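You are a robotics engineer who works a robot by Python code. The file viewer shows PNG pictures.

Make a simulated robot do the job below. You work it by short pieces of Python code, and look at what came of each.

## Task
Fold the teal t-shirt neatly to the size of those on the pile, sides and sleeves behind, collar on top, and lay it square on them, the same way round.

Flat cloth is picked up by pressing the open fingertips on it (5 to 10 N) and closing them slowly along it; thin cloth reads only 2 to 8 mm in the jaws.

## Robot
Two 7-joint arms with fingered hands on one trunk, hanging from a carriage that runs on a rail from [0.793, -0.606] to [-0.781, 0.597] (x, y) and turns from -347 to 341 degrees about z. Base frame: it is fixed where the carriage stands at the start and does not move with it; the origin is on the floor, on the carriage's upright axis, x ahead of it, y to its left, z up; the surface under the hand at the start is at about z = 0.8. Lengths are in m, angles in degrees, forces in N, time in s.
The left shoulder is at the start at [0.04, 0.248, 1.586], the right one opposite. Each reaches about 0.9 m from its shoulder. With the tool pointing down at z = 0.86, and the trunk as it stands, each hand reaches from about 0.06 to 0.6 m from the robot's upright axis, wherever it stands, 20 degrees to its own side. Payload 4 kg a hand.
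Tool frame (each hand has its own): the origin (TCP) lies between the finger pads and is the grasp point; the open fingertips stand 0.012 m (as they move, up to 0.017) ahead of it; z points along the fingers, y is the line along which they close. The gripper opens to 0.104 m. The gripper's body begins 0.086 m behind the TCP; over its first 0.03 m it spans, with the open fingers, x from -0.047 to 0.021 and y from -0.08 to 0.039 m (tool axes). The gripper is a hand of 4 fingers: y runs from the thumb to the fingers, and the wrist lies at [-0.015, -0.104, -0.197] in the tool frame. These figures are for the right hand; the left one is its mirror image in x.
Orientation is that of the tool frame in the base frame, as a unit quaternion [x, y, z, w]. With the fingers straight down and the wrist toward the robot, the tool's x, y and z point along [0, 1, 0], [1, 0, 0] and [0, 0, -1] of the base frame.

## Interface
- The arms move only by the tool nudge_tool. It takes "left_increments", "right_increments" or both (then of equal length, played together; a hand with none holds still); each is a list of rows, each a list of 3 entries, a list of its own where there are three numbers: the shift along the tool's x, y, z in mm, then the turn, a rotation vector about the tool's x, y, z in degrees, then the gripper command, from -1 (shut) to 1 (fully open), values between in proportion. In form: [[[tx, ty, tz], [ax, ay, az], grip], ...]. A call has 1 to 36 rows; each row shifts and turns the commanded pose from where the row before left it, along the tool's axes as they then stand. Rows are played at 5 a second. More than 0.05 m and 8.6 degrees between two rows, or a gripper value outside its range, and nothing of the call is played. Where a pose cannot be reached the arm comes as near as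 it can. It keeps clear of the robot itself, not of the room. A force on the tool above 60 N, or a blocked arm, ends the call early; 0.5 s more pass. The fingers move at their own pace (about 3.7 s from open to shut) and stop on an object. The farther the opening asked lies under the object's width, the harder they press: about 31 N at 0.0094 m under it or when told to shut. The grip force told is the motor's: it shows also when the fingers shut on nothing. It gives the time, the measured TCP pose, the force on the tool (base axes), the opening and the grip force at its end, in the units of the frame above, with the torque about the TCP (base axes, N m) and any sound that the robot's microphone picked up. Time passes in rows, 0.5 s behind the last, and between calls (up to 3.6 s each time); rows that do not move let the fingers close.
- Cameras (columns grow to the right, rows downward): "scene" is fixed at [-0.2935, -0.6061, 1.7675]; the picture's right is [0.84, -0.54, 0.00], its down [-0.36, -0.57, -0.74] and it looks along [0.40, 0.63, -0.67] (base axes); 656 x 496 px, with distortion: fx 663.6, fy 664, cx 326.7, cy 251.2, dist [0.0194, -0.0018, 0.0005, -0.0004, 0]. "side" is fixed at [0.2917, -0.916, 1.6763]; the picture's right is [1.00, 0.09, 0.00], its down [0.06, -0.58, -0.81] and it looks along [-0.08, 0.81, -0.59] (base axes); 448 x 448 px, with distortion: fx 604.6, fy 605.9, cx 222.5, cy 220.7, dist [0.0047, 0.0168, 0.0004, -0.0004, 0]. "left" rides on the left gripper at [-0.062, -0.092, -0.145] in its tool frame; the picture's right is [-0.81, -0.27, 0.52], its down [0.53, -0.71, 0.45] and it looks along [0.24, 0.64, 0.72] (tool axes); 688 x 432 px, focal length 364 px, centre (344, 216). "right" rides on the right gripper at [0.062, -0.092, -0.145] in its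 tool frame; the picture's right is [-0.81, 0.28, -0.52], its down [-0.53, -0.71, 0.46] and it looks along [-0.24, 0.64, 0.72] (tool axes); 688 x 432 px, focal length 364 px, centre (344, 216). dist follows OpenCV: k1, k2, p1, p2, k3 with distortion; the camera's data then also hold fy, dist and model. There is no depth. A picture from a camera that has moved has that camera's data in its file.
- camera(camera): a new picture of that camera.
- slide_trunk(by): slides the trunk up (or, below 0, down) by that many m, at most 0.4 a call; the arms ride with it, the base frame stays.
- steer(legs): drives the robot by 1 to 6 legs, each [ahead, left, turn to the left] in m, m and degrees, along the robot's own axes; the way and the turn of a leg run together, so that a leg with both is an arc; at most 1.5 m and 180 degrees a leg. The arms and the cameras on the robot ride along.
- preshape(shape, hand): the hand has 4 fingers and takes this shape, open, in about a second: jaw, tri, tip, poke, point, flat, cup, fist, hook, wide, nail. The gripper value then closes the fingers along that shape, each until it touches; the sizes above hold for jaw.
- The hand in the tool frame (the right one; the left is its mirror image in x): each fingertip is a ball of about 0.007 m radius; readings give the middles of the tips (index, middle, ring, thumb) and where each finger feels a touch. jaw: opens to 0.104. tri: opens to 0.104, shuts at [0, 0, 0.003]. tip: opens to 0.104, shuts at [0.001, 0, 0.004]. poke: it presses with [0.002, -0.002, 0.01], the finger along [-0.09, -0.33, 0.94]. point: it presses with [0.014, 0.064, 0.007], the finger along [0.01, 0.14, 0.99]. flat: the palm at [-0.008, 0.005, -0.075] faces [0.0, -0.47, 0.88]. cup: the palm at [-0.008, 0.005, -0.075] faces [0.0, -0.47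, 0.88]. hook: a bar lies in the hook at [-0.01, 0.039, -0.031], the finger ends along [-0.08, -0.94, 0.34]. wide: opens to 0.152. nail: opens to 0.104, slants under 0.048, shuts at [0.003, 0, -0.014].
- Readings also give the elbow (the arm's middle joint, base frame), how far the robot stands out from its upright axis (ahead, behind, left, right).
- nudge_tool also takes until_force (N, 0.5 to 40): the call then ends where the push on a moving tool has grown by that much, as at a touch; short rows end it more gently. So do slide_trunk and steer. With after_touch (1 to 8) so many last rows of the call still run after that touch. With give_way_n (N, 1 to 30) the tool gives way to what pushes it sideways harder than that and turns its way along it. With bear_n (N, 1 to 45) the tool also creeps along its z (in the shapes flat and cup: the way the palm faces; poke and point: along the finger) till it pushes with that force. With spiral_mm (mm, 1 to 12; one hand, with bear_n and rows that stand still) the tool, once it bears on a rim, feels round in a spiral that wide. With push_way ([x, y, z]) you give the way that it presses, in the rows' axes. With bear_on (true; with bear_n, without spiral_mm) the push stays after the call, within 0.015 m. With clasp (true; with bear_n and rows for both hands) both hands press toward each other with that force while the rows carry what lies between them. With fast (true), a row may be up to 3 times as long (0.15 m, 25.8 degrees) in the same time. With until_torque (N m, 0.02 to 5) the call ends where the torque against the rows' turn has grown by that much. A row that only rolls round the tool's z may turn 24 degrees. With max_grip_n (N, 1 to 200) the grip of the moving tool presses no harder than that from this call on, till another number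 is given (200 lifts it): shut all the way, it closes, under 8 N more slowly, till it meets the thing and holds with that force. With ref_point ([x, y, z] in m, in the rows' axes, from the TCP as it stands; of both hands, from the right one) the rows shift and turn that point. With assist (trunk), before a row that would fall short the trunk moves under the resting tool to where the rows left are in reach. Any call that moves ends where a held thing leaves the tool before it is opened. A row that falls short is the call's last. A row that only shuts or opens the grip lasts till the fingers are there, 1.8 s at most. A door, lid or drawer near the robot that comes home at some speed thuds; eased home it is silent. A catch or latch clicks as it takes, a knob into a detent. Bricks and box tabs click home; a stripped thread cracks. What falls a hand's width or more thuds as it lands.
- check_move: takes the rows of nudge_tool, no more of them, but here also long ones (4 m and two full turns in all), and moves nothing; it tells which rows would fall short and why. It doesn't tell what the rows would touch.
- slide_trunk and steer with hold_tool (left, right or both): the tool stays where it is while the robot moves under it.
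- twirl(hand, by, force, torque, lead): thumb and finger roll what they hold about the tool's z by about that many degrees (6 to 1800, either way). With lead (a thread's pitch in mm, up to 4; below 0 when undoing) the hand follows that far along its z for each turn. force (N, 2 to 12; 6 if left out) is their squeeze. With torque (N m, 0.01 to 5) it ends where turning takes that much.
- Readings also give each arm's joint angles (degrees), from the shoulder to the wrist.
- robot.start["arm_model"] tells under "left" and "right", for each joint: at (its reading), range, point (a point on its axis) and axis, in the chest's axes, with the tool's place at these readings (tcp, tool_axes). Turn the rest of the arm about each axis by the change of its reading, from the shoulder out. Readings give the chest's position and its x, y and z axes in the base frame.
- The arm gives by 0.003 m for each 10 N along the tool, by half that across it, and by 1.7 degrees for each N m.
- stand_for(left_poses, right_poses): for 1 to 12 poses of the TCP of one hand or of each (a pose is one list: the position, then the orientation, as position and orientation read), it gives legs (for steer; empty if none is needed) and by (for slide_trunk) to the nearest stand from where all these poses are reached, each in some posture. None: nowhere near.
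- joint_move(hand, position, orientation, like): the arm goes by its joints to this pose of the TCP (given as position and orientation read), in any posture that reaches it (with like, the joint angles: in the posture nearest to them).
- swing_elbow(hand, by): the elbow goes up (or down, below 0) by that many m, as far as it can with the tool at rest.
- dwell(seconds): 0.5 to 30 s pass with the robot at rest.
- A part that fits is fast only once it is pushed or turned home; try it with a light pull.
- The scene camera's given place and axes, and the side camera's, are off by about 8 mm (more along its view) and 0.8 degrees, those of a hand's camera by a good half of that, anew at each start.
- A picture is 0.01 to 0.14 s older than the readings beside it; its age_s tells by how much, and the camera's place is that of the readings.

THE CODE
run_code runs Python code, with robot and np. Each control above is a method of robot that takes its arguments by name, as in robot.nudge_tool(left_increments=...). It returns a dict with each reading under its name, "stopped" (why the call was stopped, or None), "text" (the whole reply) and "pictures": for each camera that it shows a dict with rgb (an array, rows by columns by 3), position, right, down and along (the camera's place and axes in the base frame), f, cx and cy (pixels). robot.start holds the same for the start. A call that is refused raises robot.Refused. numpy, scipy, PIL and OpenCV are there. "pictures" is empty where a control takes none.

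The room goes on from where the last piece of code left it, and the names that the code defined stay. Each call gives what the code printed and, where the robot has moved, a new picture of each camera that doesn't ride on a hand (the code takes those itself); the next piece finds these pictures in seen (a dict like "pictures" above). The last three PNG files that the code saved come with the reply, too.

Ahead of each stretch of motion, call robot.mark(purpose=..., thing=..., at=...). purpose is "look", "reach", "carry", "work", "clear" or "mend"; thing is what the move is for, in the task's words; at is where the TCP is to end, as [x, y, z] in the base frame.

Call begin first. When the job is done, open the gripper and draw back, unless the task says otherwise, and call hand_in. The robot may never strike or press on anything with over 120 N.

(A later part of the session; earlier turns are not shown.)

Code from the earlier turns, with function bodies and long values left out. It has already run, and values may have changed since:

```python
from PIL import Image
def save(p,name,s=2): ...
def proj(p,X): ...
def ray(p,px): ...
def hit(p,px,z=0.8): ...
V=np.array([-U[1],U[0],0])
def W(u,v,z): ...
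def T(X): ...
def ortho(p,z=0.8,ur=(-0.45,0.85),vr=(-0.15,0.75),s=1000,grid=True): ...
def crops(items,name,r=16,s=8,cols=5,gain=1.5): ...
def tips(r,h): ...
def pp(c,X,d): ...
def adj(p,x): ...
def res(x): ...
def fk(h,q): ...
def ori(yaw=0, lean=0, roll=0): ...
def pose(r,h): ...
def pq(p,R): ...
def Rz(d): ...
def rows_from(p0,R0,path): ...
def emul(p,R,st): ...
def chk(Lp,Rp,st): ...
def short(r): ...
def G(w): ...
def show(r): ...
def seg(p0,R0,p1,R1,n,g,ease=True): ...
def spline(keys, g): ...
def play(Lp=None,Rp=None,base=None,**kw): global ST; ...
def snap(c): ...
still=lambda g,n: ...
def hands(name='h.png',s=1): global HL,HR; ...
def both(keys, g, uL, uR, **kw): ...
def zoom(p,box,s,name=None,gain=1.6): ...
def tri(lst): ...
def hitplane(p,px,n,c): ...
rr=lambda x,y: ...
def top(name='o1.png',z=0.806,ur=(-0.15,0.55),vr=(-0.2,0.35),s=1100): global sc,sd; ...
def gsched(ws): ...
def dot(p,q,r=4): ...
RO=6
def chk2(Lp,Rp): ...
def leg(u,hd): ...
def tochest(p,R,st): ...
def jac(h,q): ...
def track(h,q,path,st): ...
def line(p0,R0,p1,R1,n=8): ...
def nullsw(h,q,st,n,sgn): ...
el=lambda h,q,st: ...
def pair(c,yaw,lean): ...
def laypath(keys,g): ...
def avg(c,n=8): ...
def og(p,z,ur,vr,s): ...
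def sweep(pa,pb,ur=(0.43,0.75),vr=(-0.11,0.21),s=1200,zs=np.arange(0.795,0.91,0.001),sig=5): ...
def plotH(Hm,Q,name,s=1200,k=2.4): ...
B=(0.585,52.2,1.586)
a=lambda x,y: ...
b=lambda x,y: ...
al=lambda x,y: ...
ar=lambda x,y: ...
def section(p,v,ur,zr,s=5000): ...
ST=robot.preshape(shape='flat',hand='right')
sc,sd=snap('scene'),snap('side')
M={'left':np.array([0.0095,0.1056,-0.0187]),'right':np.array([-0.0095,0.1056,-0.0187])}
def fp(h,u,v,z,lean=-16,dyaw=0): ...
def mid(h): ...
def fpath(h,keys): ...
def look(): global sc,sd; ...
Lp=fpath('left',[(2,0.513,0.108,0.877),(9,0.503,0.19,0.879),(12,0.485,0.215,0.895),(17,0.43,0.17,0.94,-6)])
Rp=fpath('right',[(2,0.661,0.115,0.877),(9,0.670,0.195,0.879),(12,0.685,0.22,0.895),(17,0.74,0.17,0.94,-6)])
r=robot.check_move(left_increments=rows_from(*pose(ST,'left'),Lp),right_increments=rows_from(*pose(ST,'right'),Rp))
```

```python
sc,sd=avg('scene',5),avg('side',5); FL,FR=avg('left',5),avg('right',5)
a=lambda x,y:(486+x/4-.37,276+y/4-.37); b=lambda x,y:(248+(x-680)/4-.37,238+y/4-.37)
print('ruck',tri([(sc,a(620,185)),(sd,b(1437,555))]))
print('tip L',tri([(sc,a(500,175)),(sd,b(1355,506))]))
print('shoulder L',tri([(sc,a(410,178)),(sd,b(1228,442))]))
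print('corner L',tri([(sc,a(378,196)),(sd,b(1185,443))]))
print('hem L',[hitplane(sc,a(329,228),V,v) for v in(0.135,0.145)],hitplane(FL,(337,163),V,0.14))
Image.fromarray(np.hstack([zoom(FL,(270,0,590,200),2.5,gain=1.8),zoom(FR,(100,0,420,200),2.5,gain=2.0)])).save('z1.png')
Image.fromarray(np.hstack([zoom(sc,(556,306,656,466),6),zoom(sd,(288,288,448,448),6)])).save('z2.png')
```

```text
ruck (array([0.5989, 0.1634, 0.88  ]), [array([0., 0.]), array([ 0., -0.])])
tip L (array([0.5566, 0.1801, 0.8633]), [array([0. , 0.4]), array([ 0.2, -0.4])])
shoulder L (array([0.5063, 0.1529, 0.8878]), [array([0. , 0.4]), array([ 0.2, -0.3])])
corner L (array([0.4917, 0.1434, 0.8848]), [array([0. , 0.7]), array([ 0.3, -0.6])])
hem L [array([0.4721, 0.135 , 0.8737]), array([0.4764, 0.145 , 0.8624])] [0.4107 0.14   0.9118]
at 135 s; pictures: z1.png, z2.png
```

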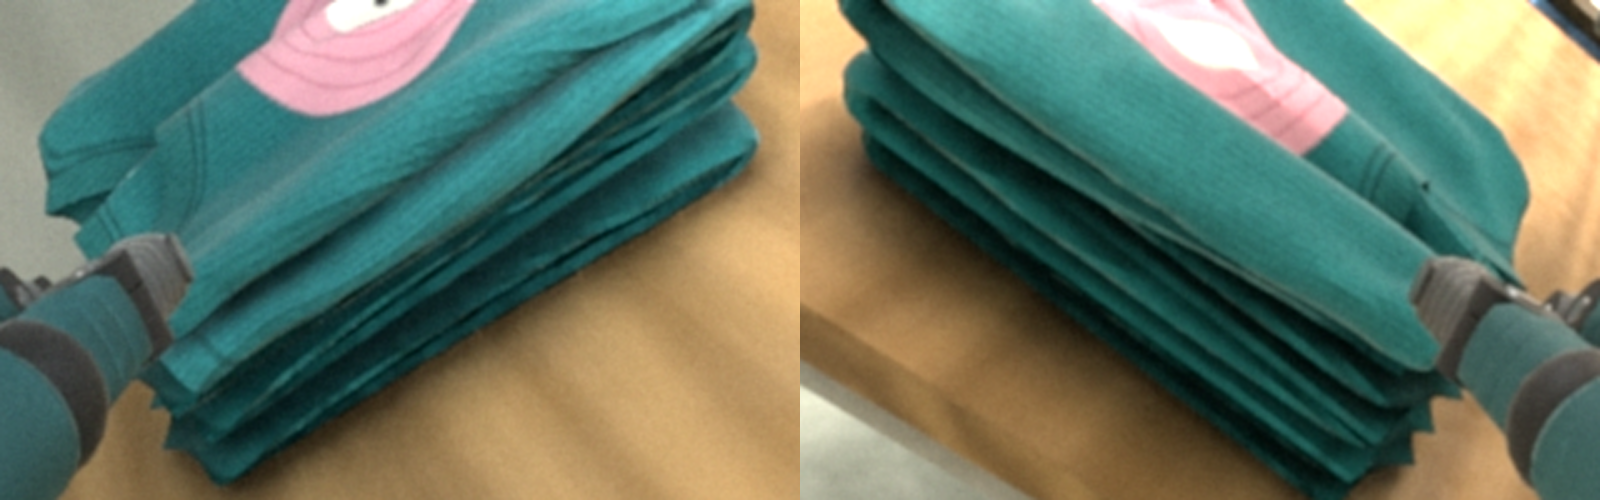

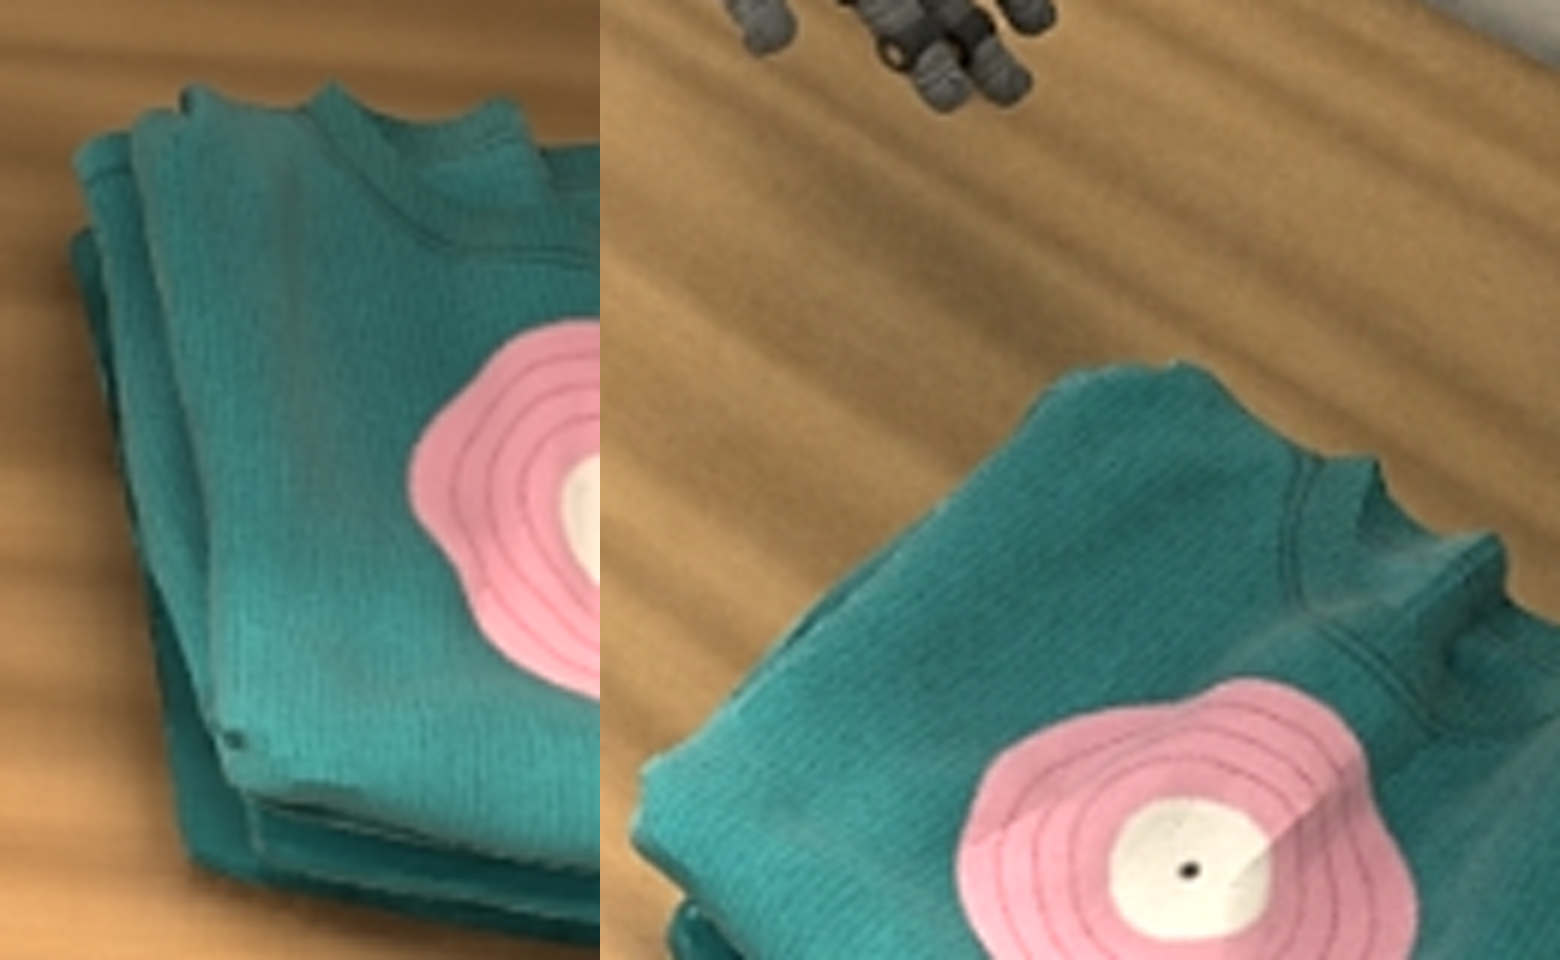

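```python
robot.mark(purpose='mend',thing='teal t-shirt: smooth the ruck at the collar',at=list(fp('right',0.643,0.125,0.876,4)[0]))
Lp=fpath('left',[(6,0.545,0.13,0.932,2),(9,0.565,0.125,0.905,4),(13,0.565,0.125,0.877,4)])
Rp=fpath('right',[(6,0.65,0.13,0.932,2),(9,0.634,0.125,0.905,4),(13,0.634,0.125,0.878,4)])
for h,pa in(('left',Lp),('right',Rp)):
    o=track(h,ST[h+'_joint angles'],[(p,R) for p,R,_ in pa],B); print(h,max(e[1] for q,e in o),o[-1])
r=robot.check_move(left_increments=rows_from(*pose(ST,'left'),Lp),right_increments=rows_from(*pose(ST,'right'),Rp)); print(short(r))
if 'every row' in r['text']:
    play(Lp,Rp); print(ST['left_fingertips'],ST['right_fingertips']); look()
```

```text
left 0.10463365211890119 (array([   2.1845,   42.8611,  -79.5409,   89.2424, -138.6602,   17.9461,  139.0253]), array([0.1386, 0.0586, 1.328 ]))
right 0.22744123430831525 (array([  43.2496,   34.9041, -138.4082,   89.582 ,  -49.5055,  -16.1034,   85.319 ]), array([1.0038, 0.2105, 1.3679]))
every row is in reach
t 138.2 stopped None robot [0.4645, -0.3529, 52.2] chest [0.4653, -0.3547, 1.5855]
left uvz [0.4587 0.1166 0.8659] tz [-0.07 -0.   -1.  ] ty [ 1.    0.   -0.07] F [0.  0.  1.2] open 0.0 grip 0.0 elbow [0.14 0.05 1.33] [-0.8, 42.3, -75.3, 89.4, -136.7, 19.6, 134.6]
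right uvz [0.7404 0.116  0.8666] tz [ 0.07 -0.   -1.  ] ty [-1.    0.01 -0.07] F [-0.2  1.5  0.3] open 0.0961 grip 0.1 elbow [1.02 0.19 1.36] [39.0, 38.3, -131.4, 89.6, -41.9, -13.0, 73.0]
{"left joints allow a turn about the tool's z of": [230.0, -70.0], "right joints allow a turn about the tool's z of": [230.0, -230.0]}
[[-0.0117, 0.0955, -0.0248], [0.0111, 0.1026, -0.0153], [0.0325, 0.0969, -0.024], [-0.0404, 0.0565, -0.0471]] [[0.0113, 0.0953, -0.0258], [-0.0096, 0.1063, -0.0185], [-0.0316, 0.0953, -0.0204], [0.0408, 0.056, -0.0468]]
mid tips [0.5654 0.1263 0.877 ] [0.6338 0.1262 0.8777]
at 138 s; pictures: scene, side, h.png, z2.png
```

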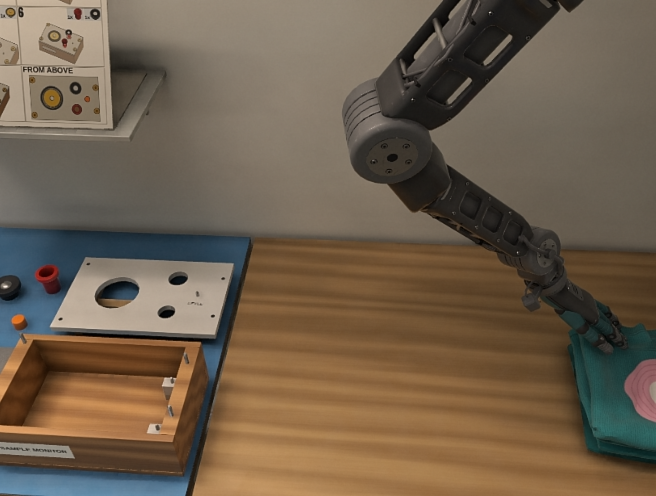

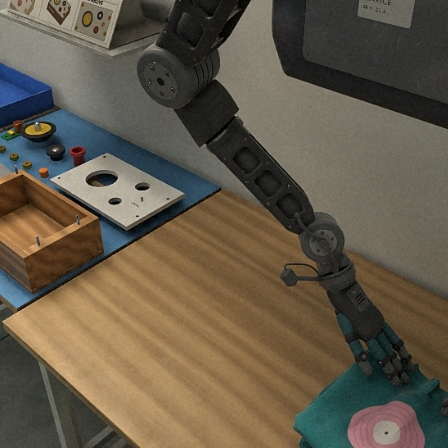

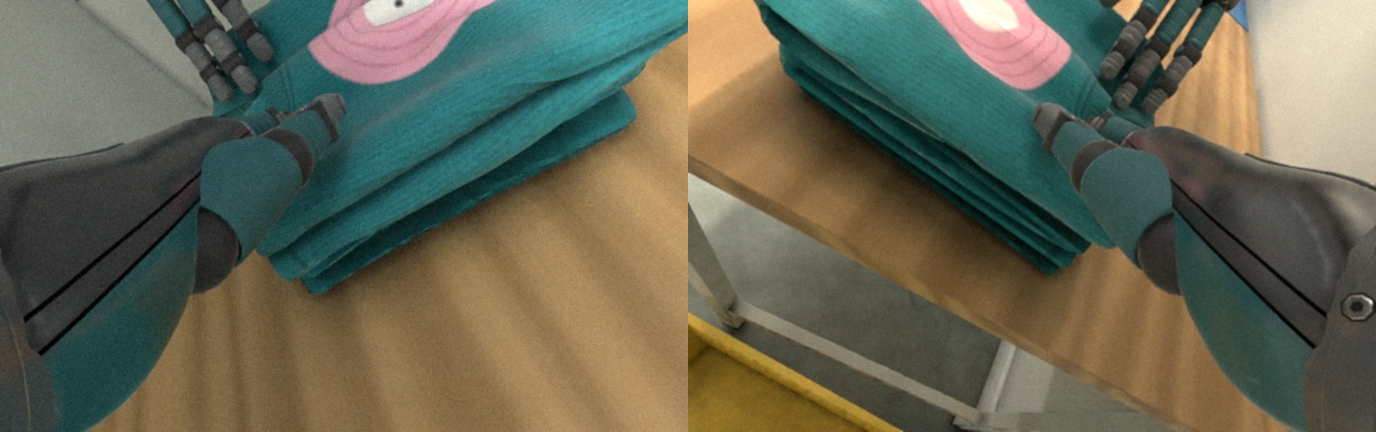

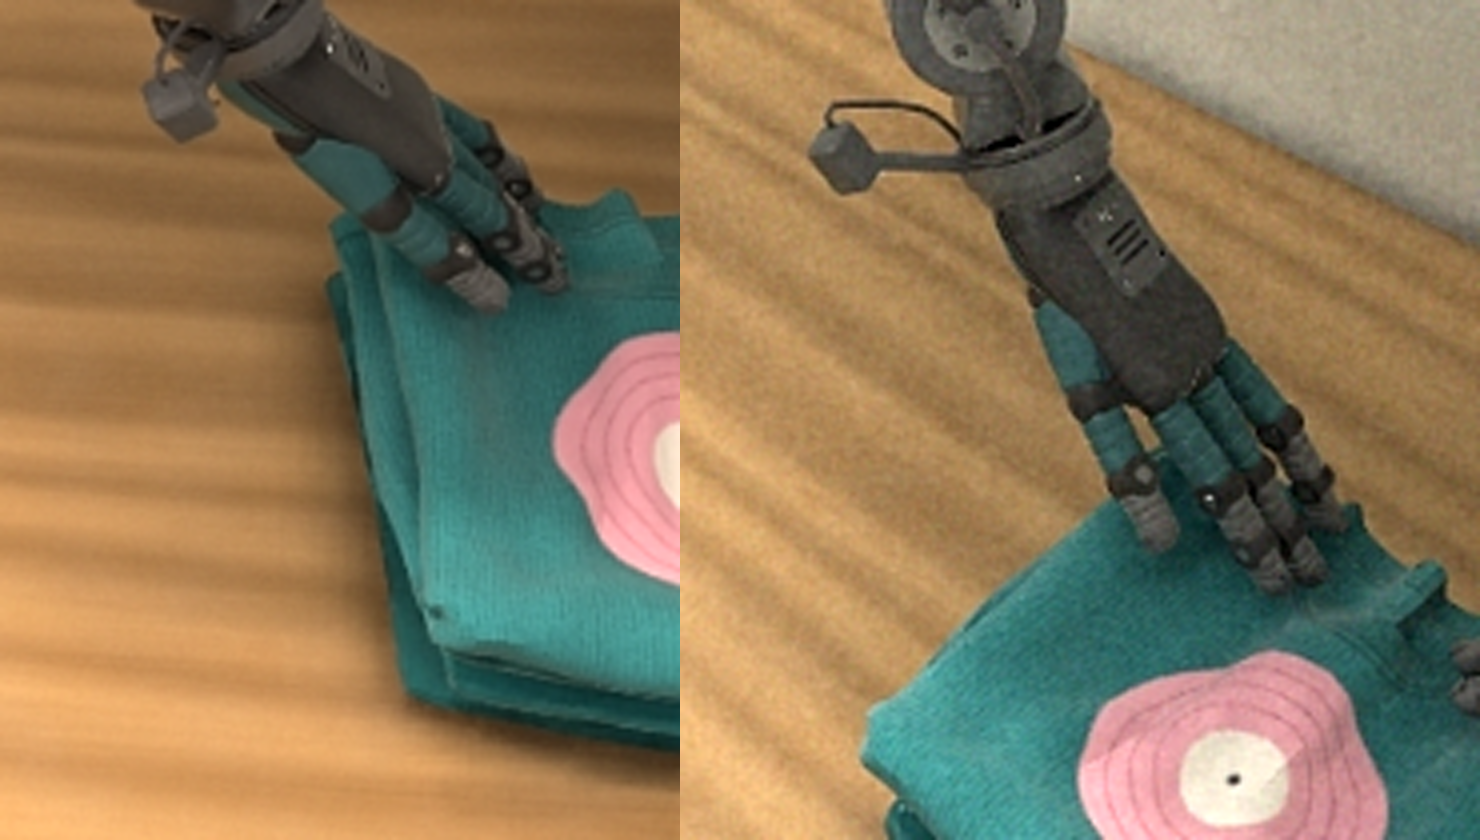

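```python
Lp=fpath('left',[(2,0.565,0.126,0.877,4),(8,0.551,0.126,0.877,4)])
Rp=fpath('right',[(2,0.634,0.126,0.8735,4),(8,0.643,0.126,0.8735,4)])
play(Lp,Rp); print(ST['left_fingertips'],ST['right_fingertips']); look()
```

```text
t 140.3 stopped None robot [0.4645, -0.3529, 52.2] chest [0.4653, -0.3548, 1.5855]
left uvz [0.4437 0.1164 0.8652] tz [-0.08 -0.   -1.  ] ty [ 1.    0.   -0.08] F [ 0.2  0.1 -0.3] open 0.0 grip 0.1 elbow [0.13 0.05 1.33] [-0.1, 44.1, -76.2, 89.5, -134.2, 18.4, 132.8]
right uvz [0.7495 0.1174 0.8623] tz [ 0.07  0.01 -1.  ] ty [-1.   -0.   -0.07] F [-0.4  1.2  0.9] open 0.0961 grip 0.1 elbow [1.02 0.18 1.36] [37.0, 40.0, -128.7, 88.5, -44.9, -11.2, 72.9]
{"left joints allow a turn about the tool's z of": [230.0, -70.0], "right joints allow a turn about the tool's z of": [230.0, -230.0]}
[[-0.0117, 0.0955, -0.0248], [0.0105, 0.1056, -0.0196], [0.0325, 0.0969, -0.024], [-0.0404, 0.0565, -0.0471]] [[0.0113, 0.0953, -0.0258], [-0.0102, 0.1064, -0.0201], [-0.0316, 0.0953, -0.0204], [0.0408, 0.056, -0.0468]]
mid tips [0.5503 0.1262 0.8758] [0.6429 0.1265 0.8736]
at 140 s; pictures: scene, side, h.png, z2.png
```

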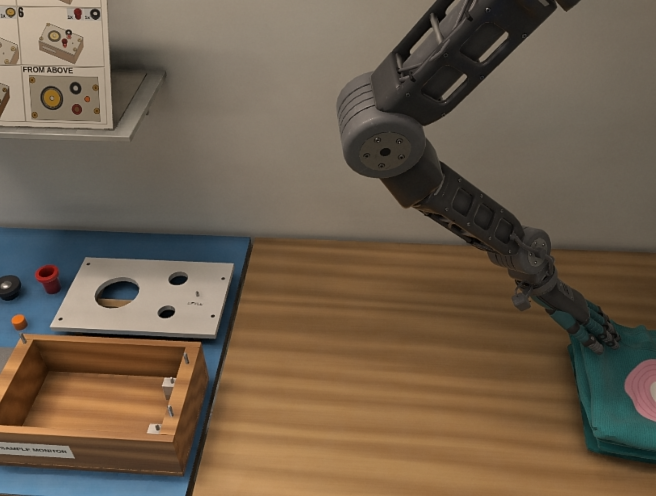

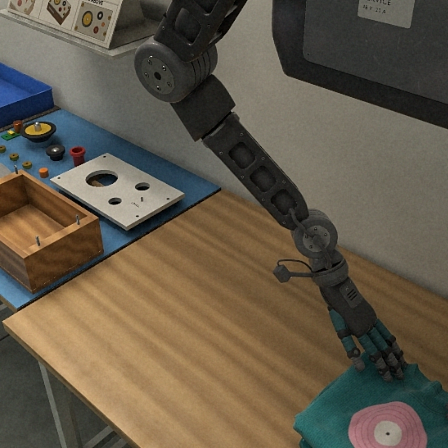

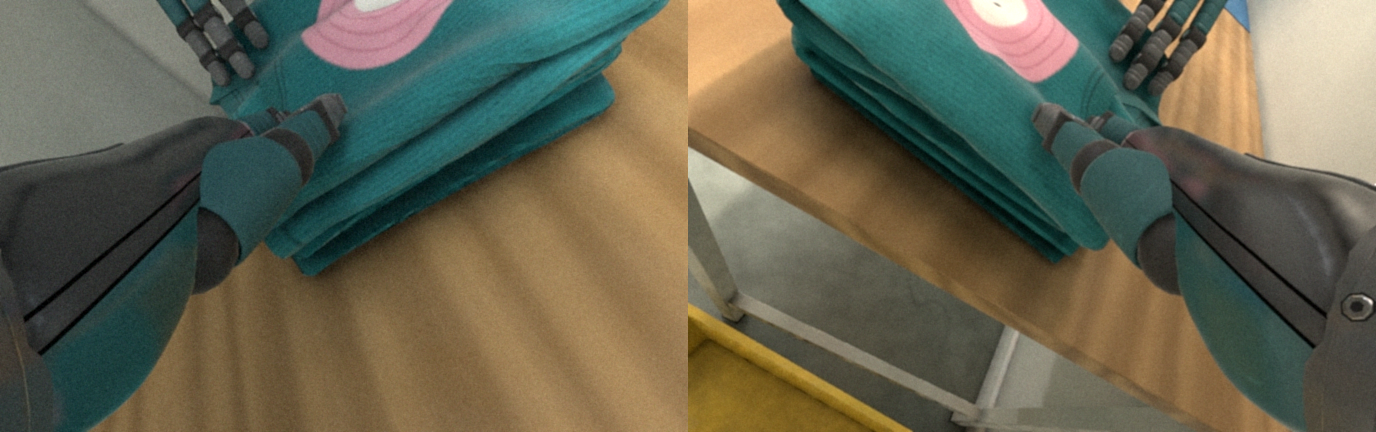

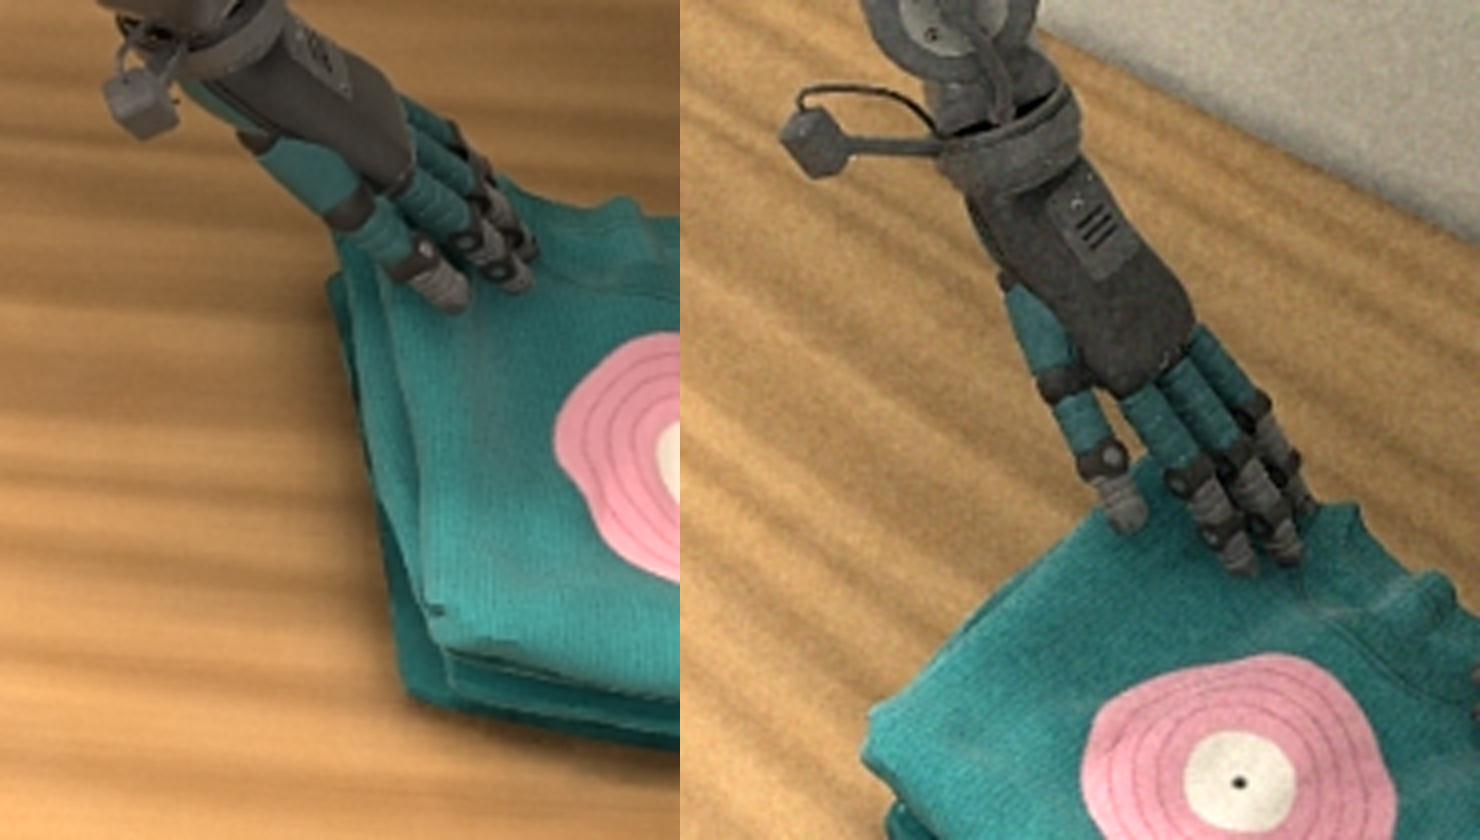

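```python
Lp=fpath('left',[(2,0.551,0.126,0.8715,4),(7,0.540,0.126,0.8715,4)])
play(Lp,None); print(ST['left_fingertips'],ST['right_fingertips']); look()
```

```text
t 142.3 stopped None robot [0.4645, -0.3529, 52.2] chest [0.4654, -0.3548, 1.5855]
left uvz [0.4342 0.1169 0.8602] tz [-0.06 -0.   -1.  ] ty [ 1.   -0.01 -0.06] F [0.7 0.3 0.6] open 0.0 grip 0.0 elbow [0.13 0.06 1.33] [2.4, 44.9, -79.6, 87.9, -128.4, 15.6, 128.6]
right uvz [0.7498 0.1175 0.8624] tz [ 0.07  0.01 -1.  ] ty [-1.   -0.   -0.07] F [-0.4  1.6  0.9] open 0.0961 grip 0.0 elbow [1.02 0.18 1.36] [37.0, 40.0, -128.7, 88.5, -44.9, -11.2, 72.9]
{"left joints allow a turn about the tool's z of": [230.0, -70.0]}
[[-0.0117, 0.0961, -0.0254], [0.0105, 0.1056, -0.0196], [0.0325, 0.0969, -0.024], [-0.0404, 0.0565, -0.0471]] [[0.0113, 0.0953, -0.0258], [-0.01, 0.1053, -0.0198], [-0.0316, 0.0953, -0.0204], [0.0408, 0.056, -0.0468]]
mid tips [0.5409 0.1258 0.8722] [0.6432 0.1266 0.8737]
at 142 s; pictures: scene, side, h.png, z2.png
```

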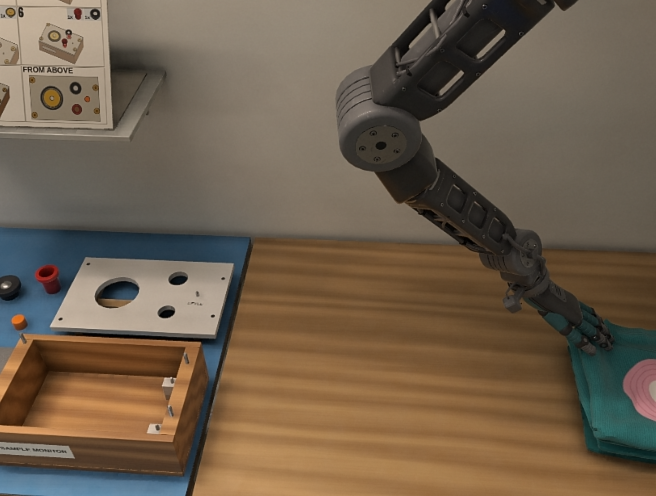

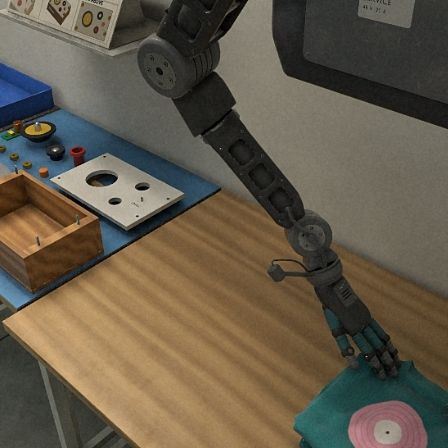

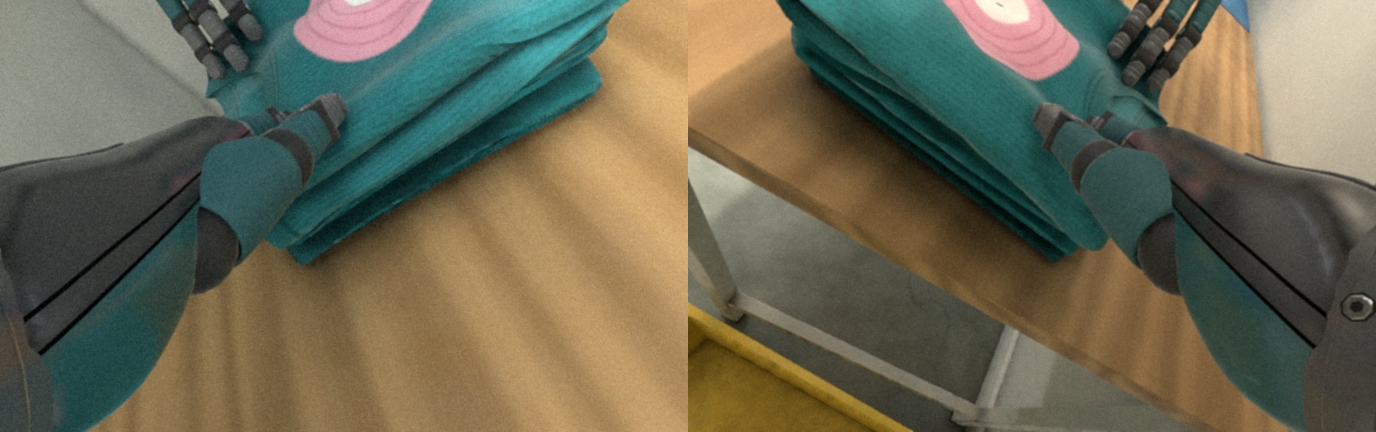

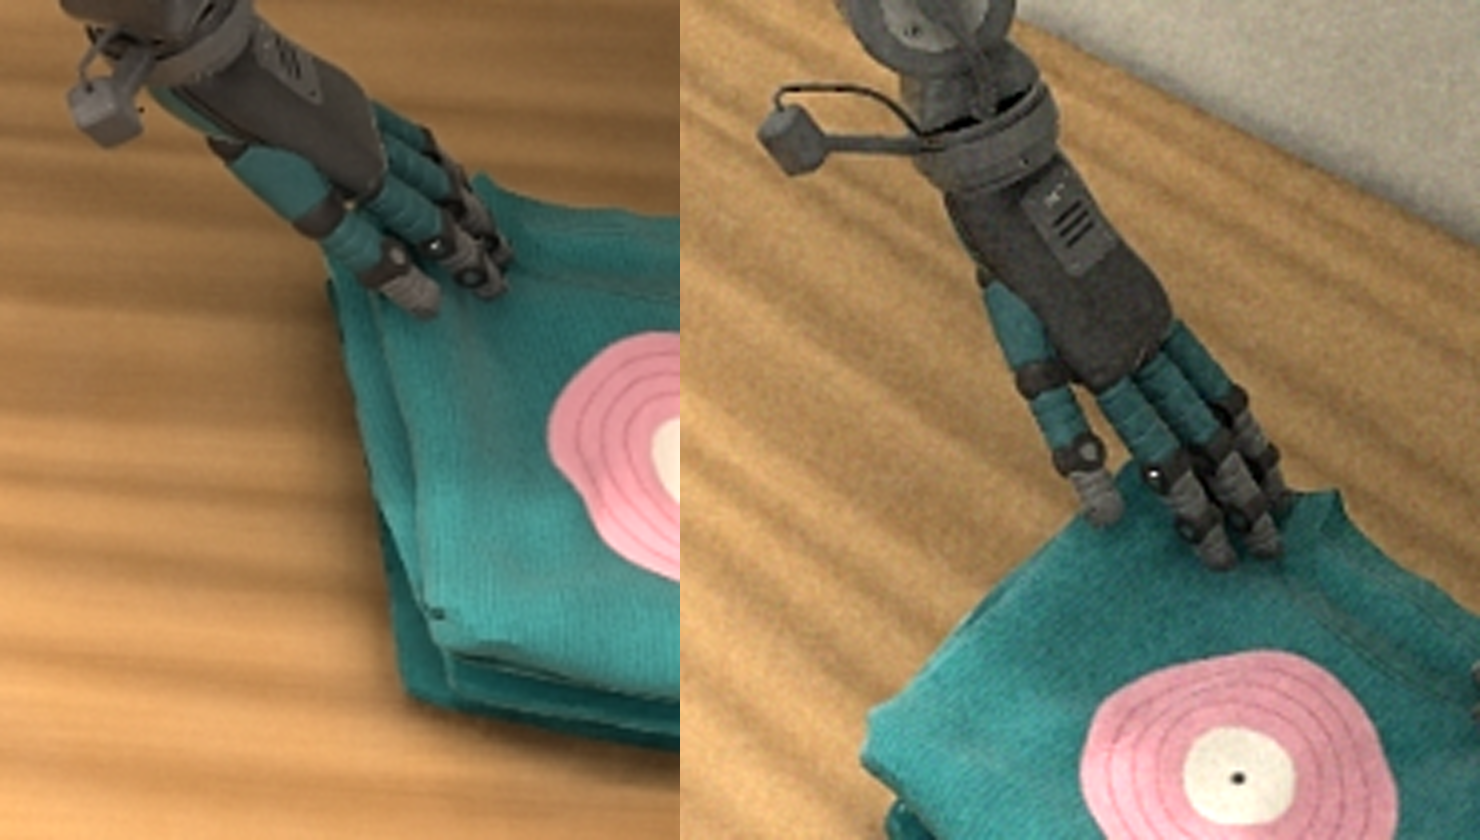

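```python
robot.mark(purpose='clear',thing='teal t-shirt on the pile',at=list(W(0.70,-0.04,1.02)))
pl,Rl=pose(ST,'left'); pr,Rr=pose(ST,'right')
Lp=spline([(0,pl,Rl),(4,pl+W(-0.002,0,0.04),Rl),(18,W(0.47,-0.04,1.02),ori(0,-3,RO))],1)
Rp=spline([(0,pr,Rr),(4,pr+W(0.002,0,0.04),Rr),(18,W(0.70,-0.04,1.02),ori(0,-3,-RO))],1)
for h,pa in(('left',Lp),('right',Rp)):
    o=track(h,ST[h+'_joint angles'],[(p,R) for p,R,_ in pa],B); print(h,max(e[1] for q,e in o),o[-1])
r=robot.check_move(left_increments=rows_from(pl,Rl,Lp),right_increments=rows_from(pr,Rr,Rp)); print(short(r))
if 'every row' in r['text']:
    play(Lp,Rp)
    ST=robot.preshape(shape='jaw',hand='left'); ST=robot.preshape(shape='jaw',hand='right'); show(ST)
    AL,AR=avg('left'),avg('right'); sc,sd=avg('scene',4),avg('side',4)
    Image.fromarray(np.hstack([zoom(AL,(330,60,688,432),2.1),zoom(AR,(0,60,370,432),2.1)])).save('z1.png')
    Image.fromarray(np.hstack([ortho(c,0.875,ur=(0.42,0.76),vr=(-0.12,0.23),s=2200) for c in (AL,AR)])).save('z3.png')
    Image.fromarray(np.hstack([zoom(sc,(526,286,656,486),4),zoom(sd,(268,248,448,448),4)])).save('z2.png')
```

```text
left 0.05577771734666691 (array([ -86.2215,   -6.5262,  -11.377 ,  110.5843, -176.465 ,  -14.808 ,  168.5948]), array([ 0.3777, -0.2775,  1.5347]))
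right 0.20495284731464294 (array([  -6.6975,   42.4445, -113.5758,  110.9017,  -61.1482,  -88.8588,  122.3235]), array([ 1.0315, -0.0057,  1.3308]))
left hand would fall short: row 13, 14, 15, 16, 17, 18 (row 13: joint 1, 5 at its end (1 is at the shoulder); short by 0.003 m and 1.0 degrees; another posture of the arm reaches the last pose; with assist the robot looks for a place from which the rows are in reach)
at 142 s; pictures: scene, side
```

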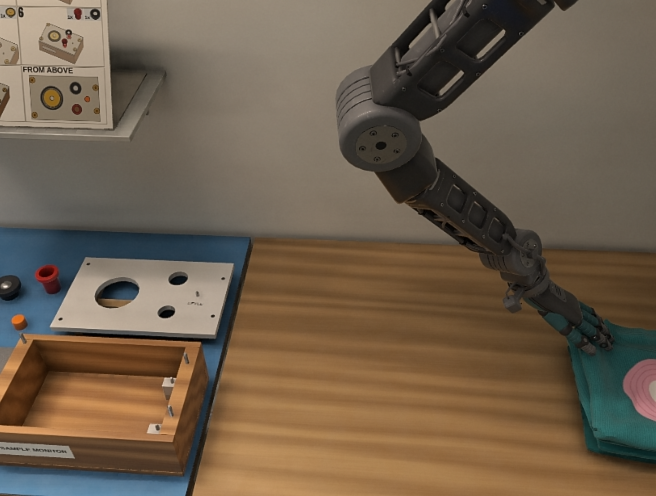

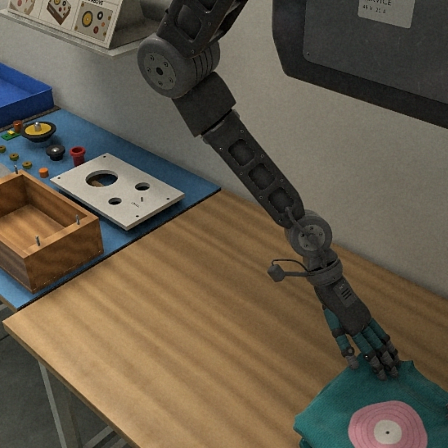

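```python
Lp=spline([(0,pl,Rl),(4,pl+W(-0.002,0,0.04),Rl),(14,W(0.44,0.02,1.02),ori(-35,3,RO))],1)
Rp=spline([(0,pr,Rr),(4,pr+W(0.002,0,0.04),Rr),(14,W(0.73,0.02,1.02),ori(35,3,-RO))],1)
for h,pa in(('left',Lp),('right',Rp)):
    o=track(h,ST[h+'_joint angles'],[(p,R) for p,R,_ in pa],B); print(h,max(e[1] for q,e in o),o[-1])
r=robot.check_move(left_increments=rows_from(pl,Rl,Lp),right_increments=rows_from(pr,Rr,Rp)); print(short(r))
if 'every row' in r['text']:
    play(Lp,Rp)
    ST=robot.preshape(shape='jaw',hand='left'); ST=robot.preshape(shape='jaw',hand='right'); show(ST)
    AL2,AR2=avg('left'),avg('right'); sc,sd=avg('scene',4),avg('side',4)
    Image.fromarray(np.hstack([zoom(AL2,(330,30,688,432),2.1),zoom(AR2,(0,30,370,432),2.1)])).save('z1.png')
    Image.fromarray(np.hstack([ortho(c,0.875,ur=(0.42,0.76),vr=(-0.12,0.23),s=2200) for c in (AL2,AR2)])).save('z3.png')
    Image.fromarray(np.hstack([zoom(sc,(526,286,656,486),4),zoom(sd,(268,248,448,448),4)])).save('z2.png')
```

```text
left 0.056100571066639016 (array([ -72.2916,   27.0717,  -17.5511,  123.4876, -181.8641,   15.8636,  177.2697]), array([ 0.1957, -0.2276,  1.4689]))
right 0.2049535710260312 (array([  18.9623,   57.6517, -123.8932,  123.6284,  -49.7642,  -57.5615,   98.2931]), array([1.0944, 0.0834, 1.3959]))
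left hand would fall short: row 13, 14 (row 13: joint 1, 5 at its end (1 is at the shoulder); short by 0.007 m and 2.0 degrees; another posture of the arm reaches the last pose; with assist the robot looks for a place from which the rows are in reach)
at 142 s; pictures: scene, side
```

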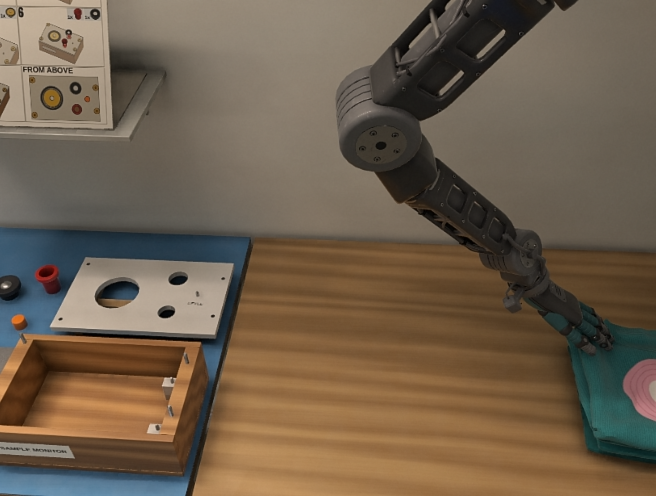

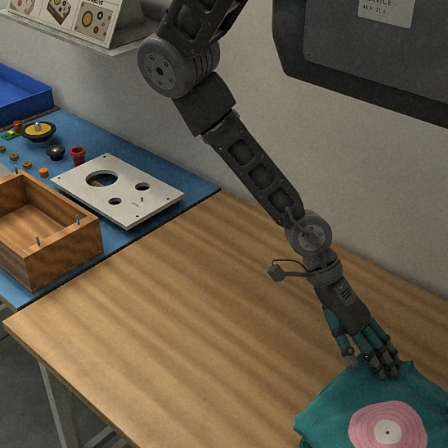

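```python
ok=None
for tgt,yw in [((0.40,0.05,1.01),-45),((0.38,0.08,1.01),-55),((0.36,0.11,1.01),-70),((0.34,0.13,1.0),-90)]:
    Lp=spline([(0,pl,Rl),(4,pl+W(-0.004,0,0.04),Rl),(8,W(0.385,0.11,0.945),ori(-85,0,0)),(14,W(*tgt),ori(yw,0,0))],1)
    o=track('left',ST['left_joint angles'],[(p,R) for p,R,_ in Lp],B)
    r=robot.check_move(left_increments=rows_from(pl,Rl,Lp),right_increments=rows_from(pr,Rr,Rp)); print(tgt,yw,o[-1][0].round(),short(r)[:120], max(np.linalg.norm(x[1]) for x in rows_from(pl,Rl,Lp)))
    if 'every row' in r['text']: ok=Lp; break
if ok:
    play(ok,Rp)
    ST=robot.preshape(shape='jaw',hand='left'); ST=robot.preshape(shape='jaw',hand='right'); show(ST)
    AL2,AR2=avg('left'),avg('right'); sc,sd=avg('scene',4),avg('side',4)
    Image.fromarray(np.hstack([zoom(AL2,(300,0,688,402),2),zoom(AR2,(0,30,388,432),2)])).save('z1.png')
    Image.fromarray(np.hstack([ortho(c,0.875,ur=(0.42,0.76),vr=(-0.12,0.23),s=2200) for c in (AL2,AR2)])).save('z3.png')
    Image.fromarray(np.hstack([zoom(sc,(526,286,656,486),4),zoom(sd,(268,248,448,448),4)])).save('z2.png')
```

```text
(0.4, 0.05, 1.01) -45 [ -69.   35.  -15.  122. -170.   12.  163.] left hand would fall short: row 14 (row 14: joint 1, 5 at its end (1 is at the shoulder); short by 0.01 m and 3.0 degree 6.666666666666678
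(0.38, 0.08, 1.01) -55 [ -61.   50.  -20.  122. -163.   14.  164.] every row is in reach 5.000000000000007
t 145.7 stopped None robot [0.4645, -0.3529, 52.2] chest [0.4649, -0.3548, 1.5865]
left uvz [0.3796 0.0787 1.01  ] tz [ 0.  0. -1.] ty [0.82 0.58 0.  ] F [-0.3  0.1 -0.1] open 0.0 grip 0.0 elbow [ 0.11 -0.16  1.45] [-63.4, 44.4, -15.0, 121.8, -147.9, 15.7, 144.6]
right uvz [0.7294 0.0198 1.0204] tz [-0.05 -0.1  -0.99] ty [-0.57  0.82 -0.06] F [-0.1  0.7  0.3] open 0.0961 grip 0.2 elbow [1.1  0.06 1.4 ] [12.0, 59.5, -116.1, 123.6, -50.2, -55.1, 95.2]
{"left joints allow a turn about the tool's z of": [250.0, -10.0], "right joints allow a turn about the tool's z of": [190.0, -70.0]}
t 147.7 stopped None robot [0.4645, -0.3529, 52.2] chest [0.4649, -0.3547, 1.5865]
left uvz [0.3797 0.079  1.01  ] tz [ 0.  0. -1.] ty [0.82 0.58 0.  ] F [-0.2  0.1 -0.2] open 0.0995 grip 0.0 elbow [ 0.11 -0.16  1.45] [-63.3, 44.4, -15.0, 121.8, -148.0, 15.7, 144.6]
right uvz [0.7294 0.02   1.0202] tz [-0.05 -0.1  -0.99] ty [-0.57  0.82 -0.06] F [0.  0.6 0.4] open 0.098 grip 0.1 elbow [1.1  0.06 1.4 ] [12.0, 59.5, -116.2, 123.6, -50.1, -55.0, 95.1]
at 148 s; pictures: scene, side, z1.png, z3.png, z2.png
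```

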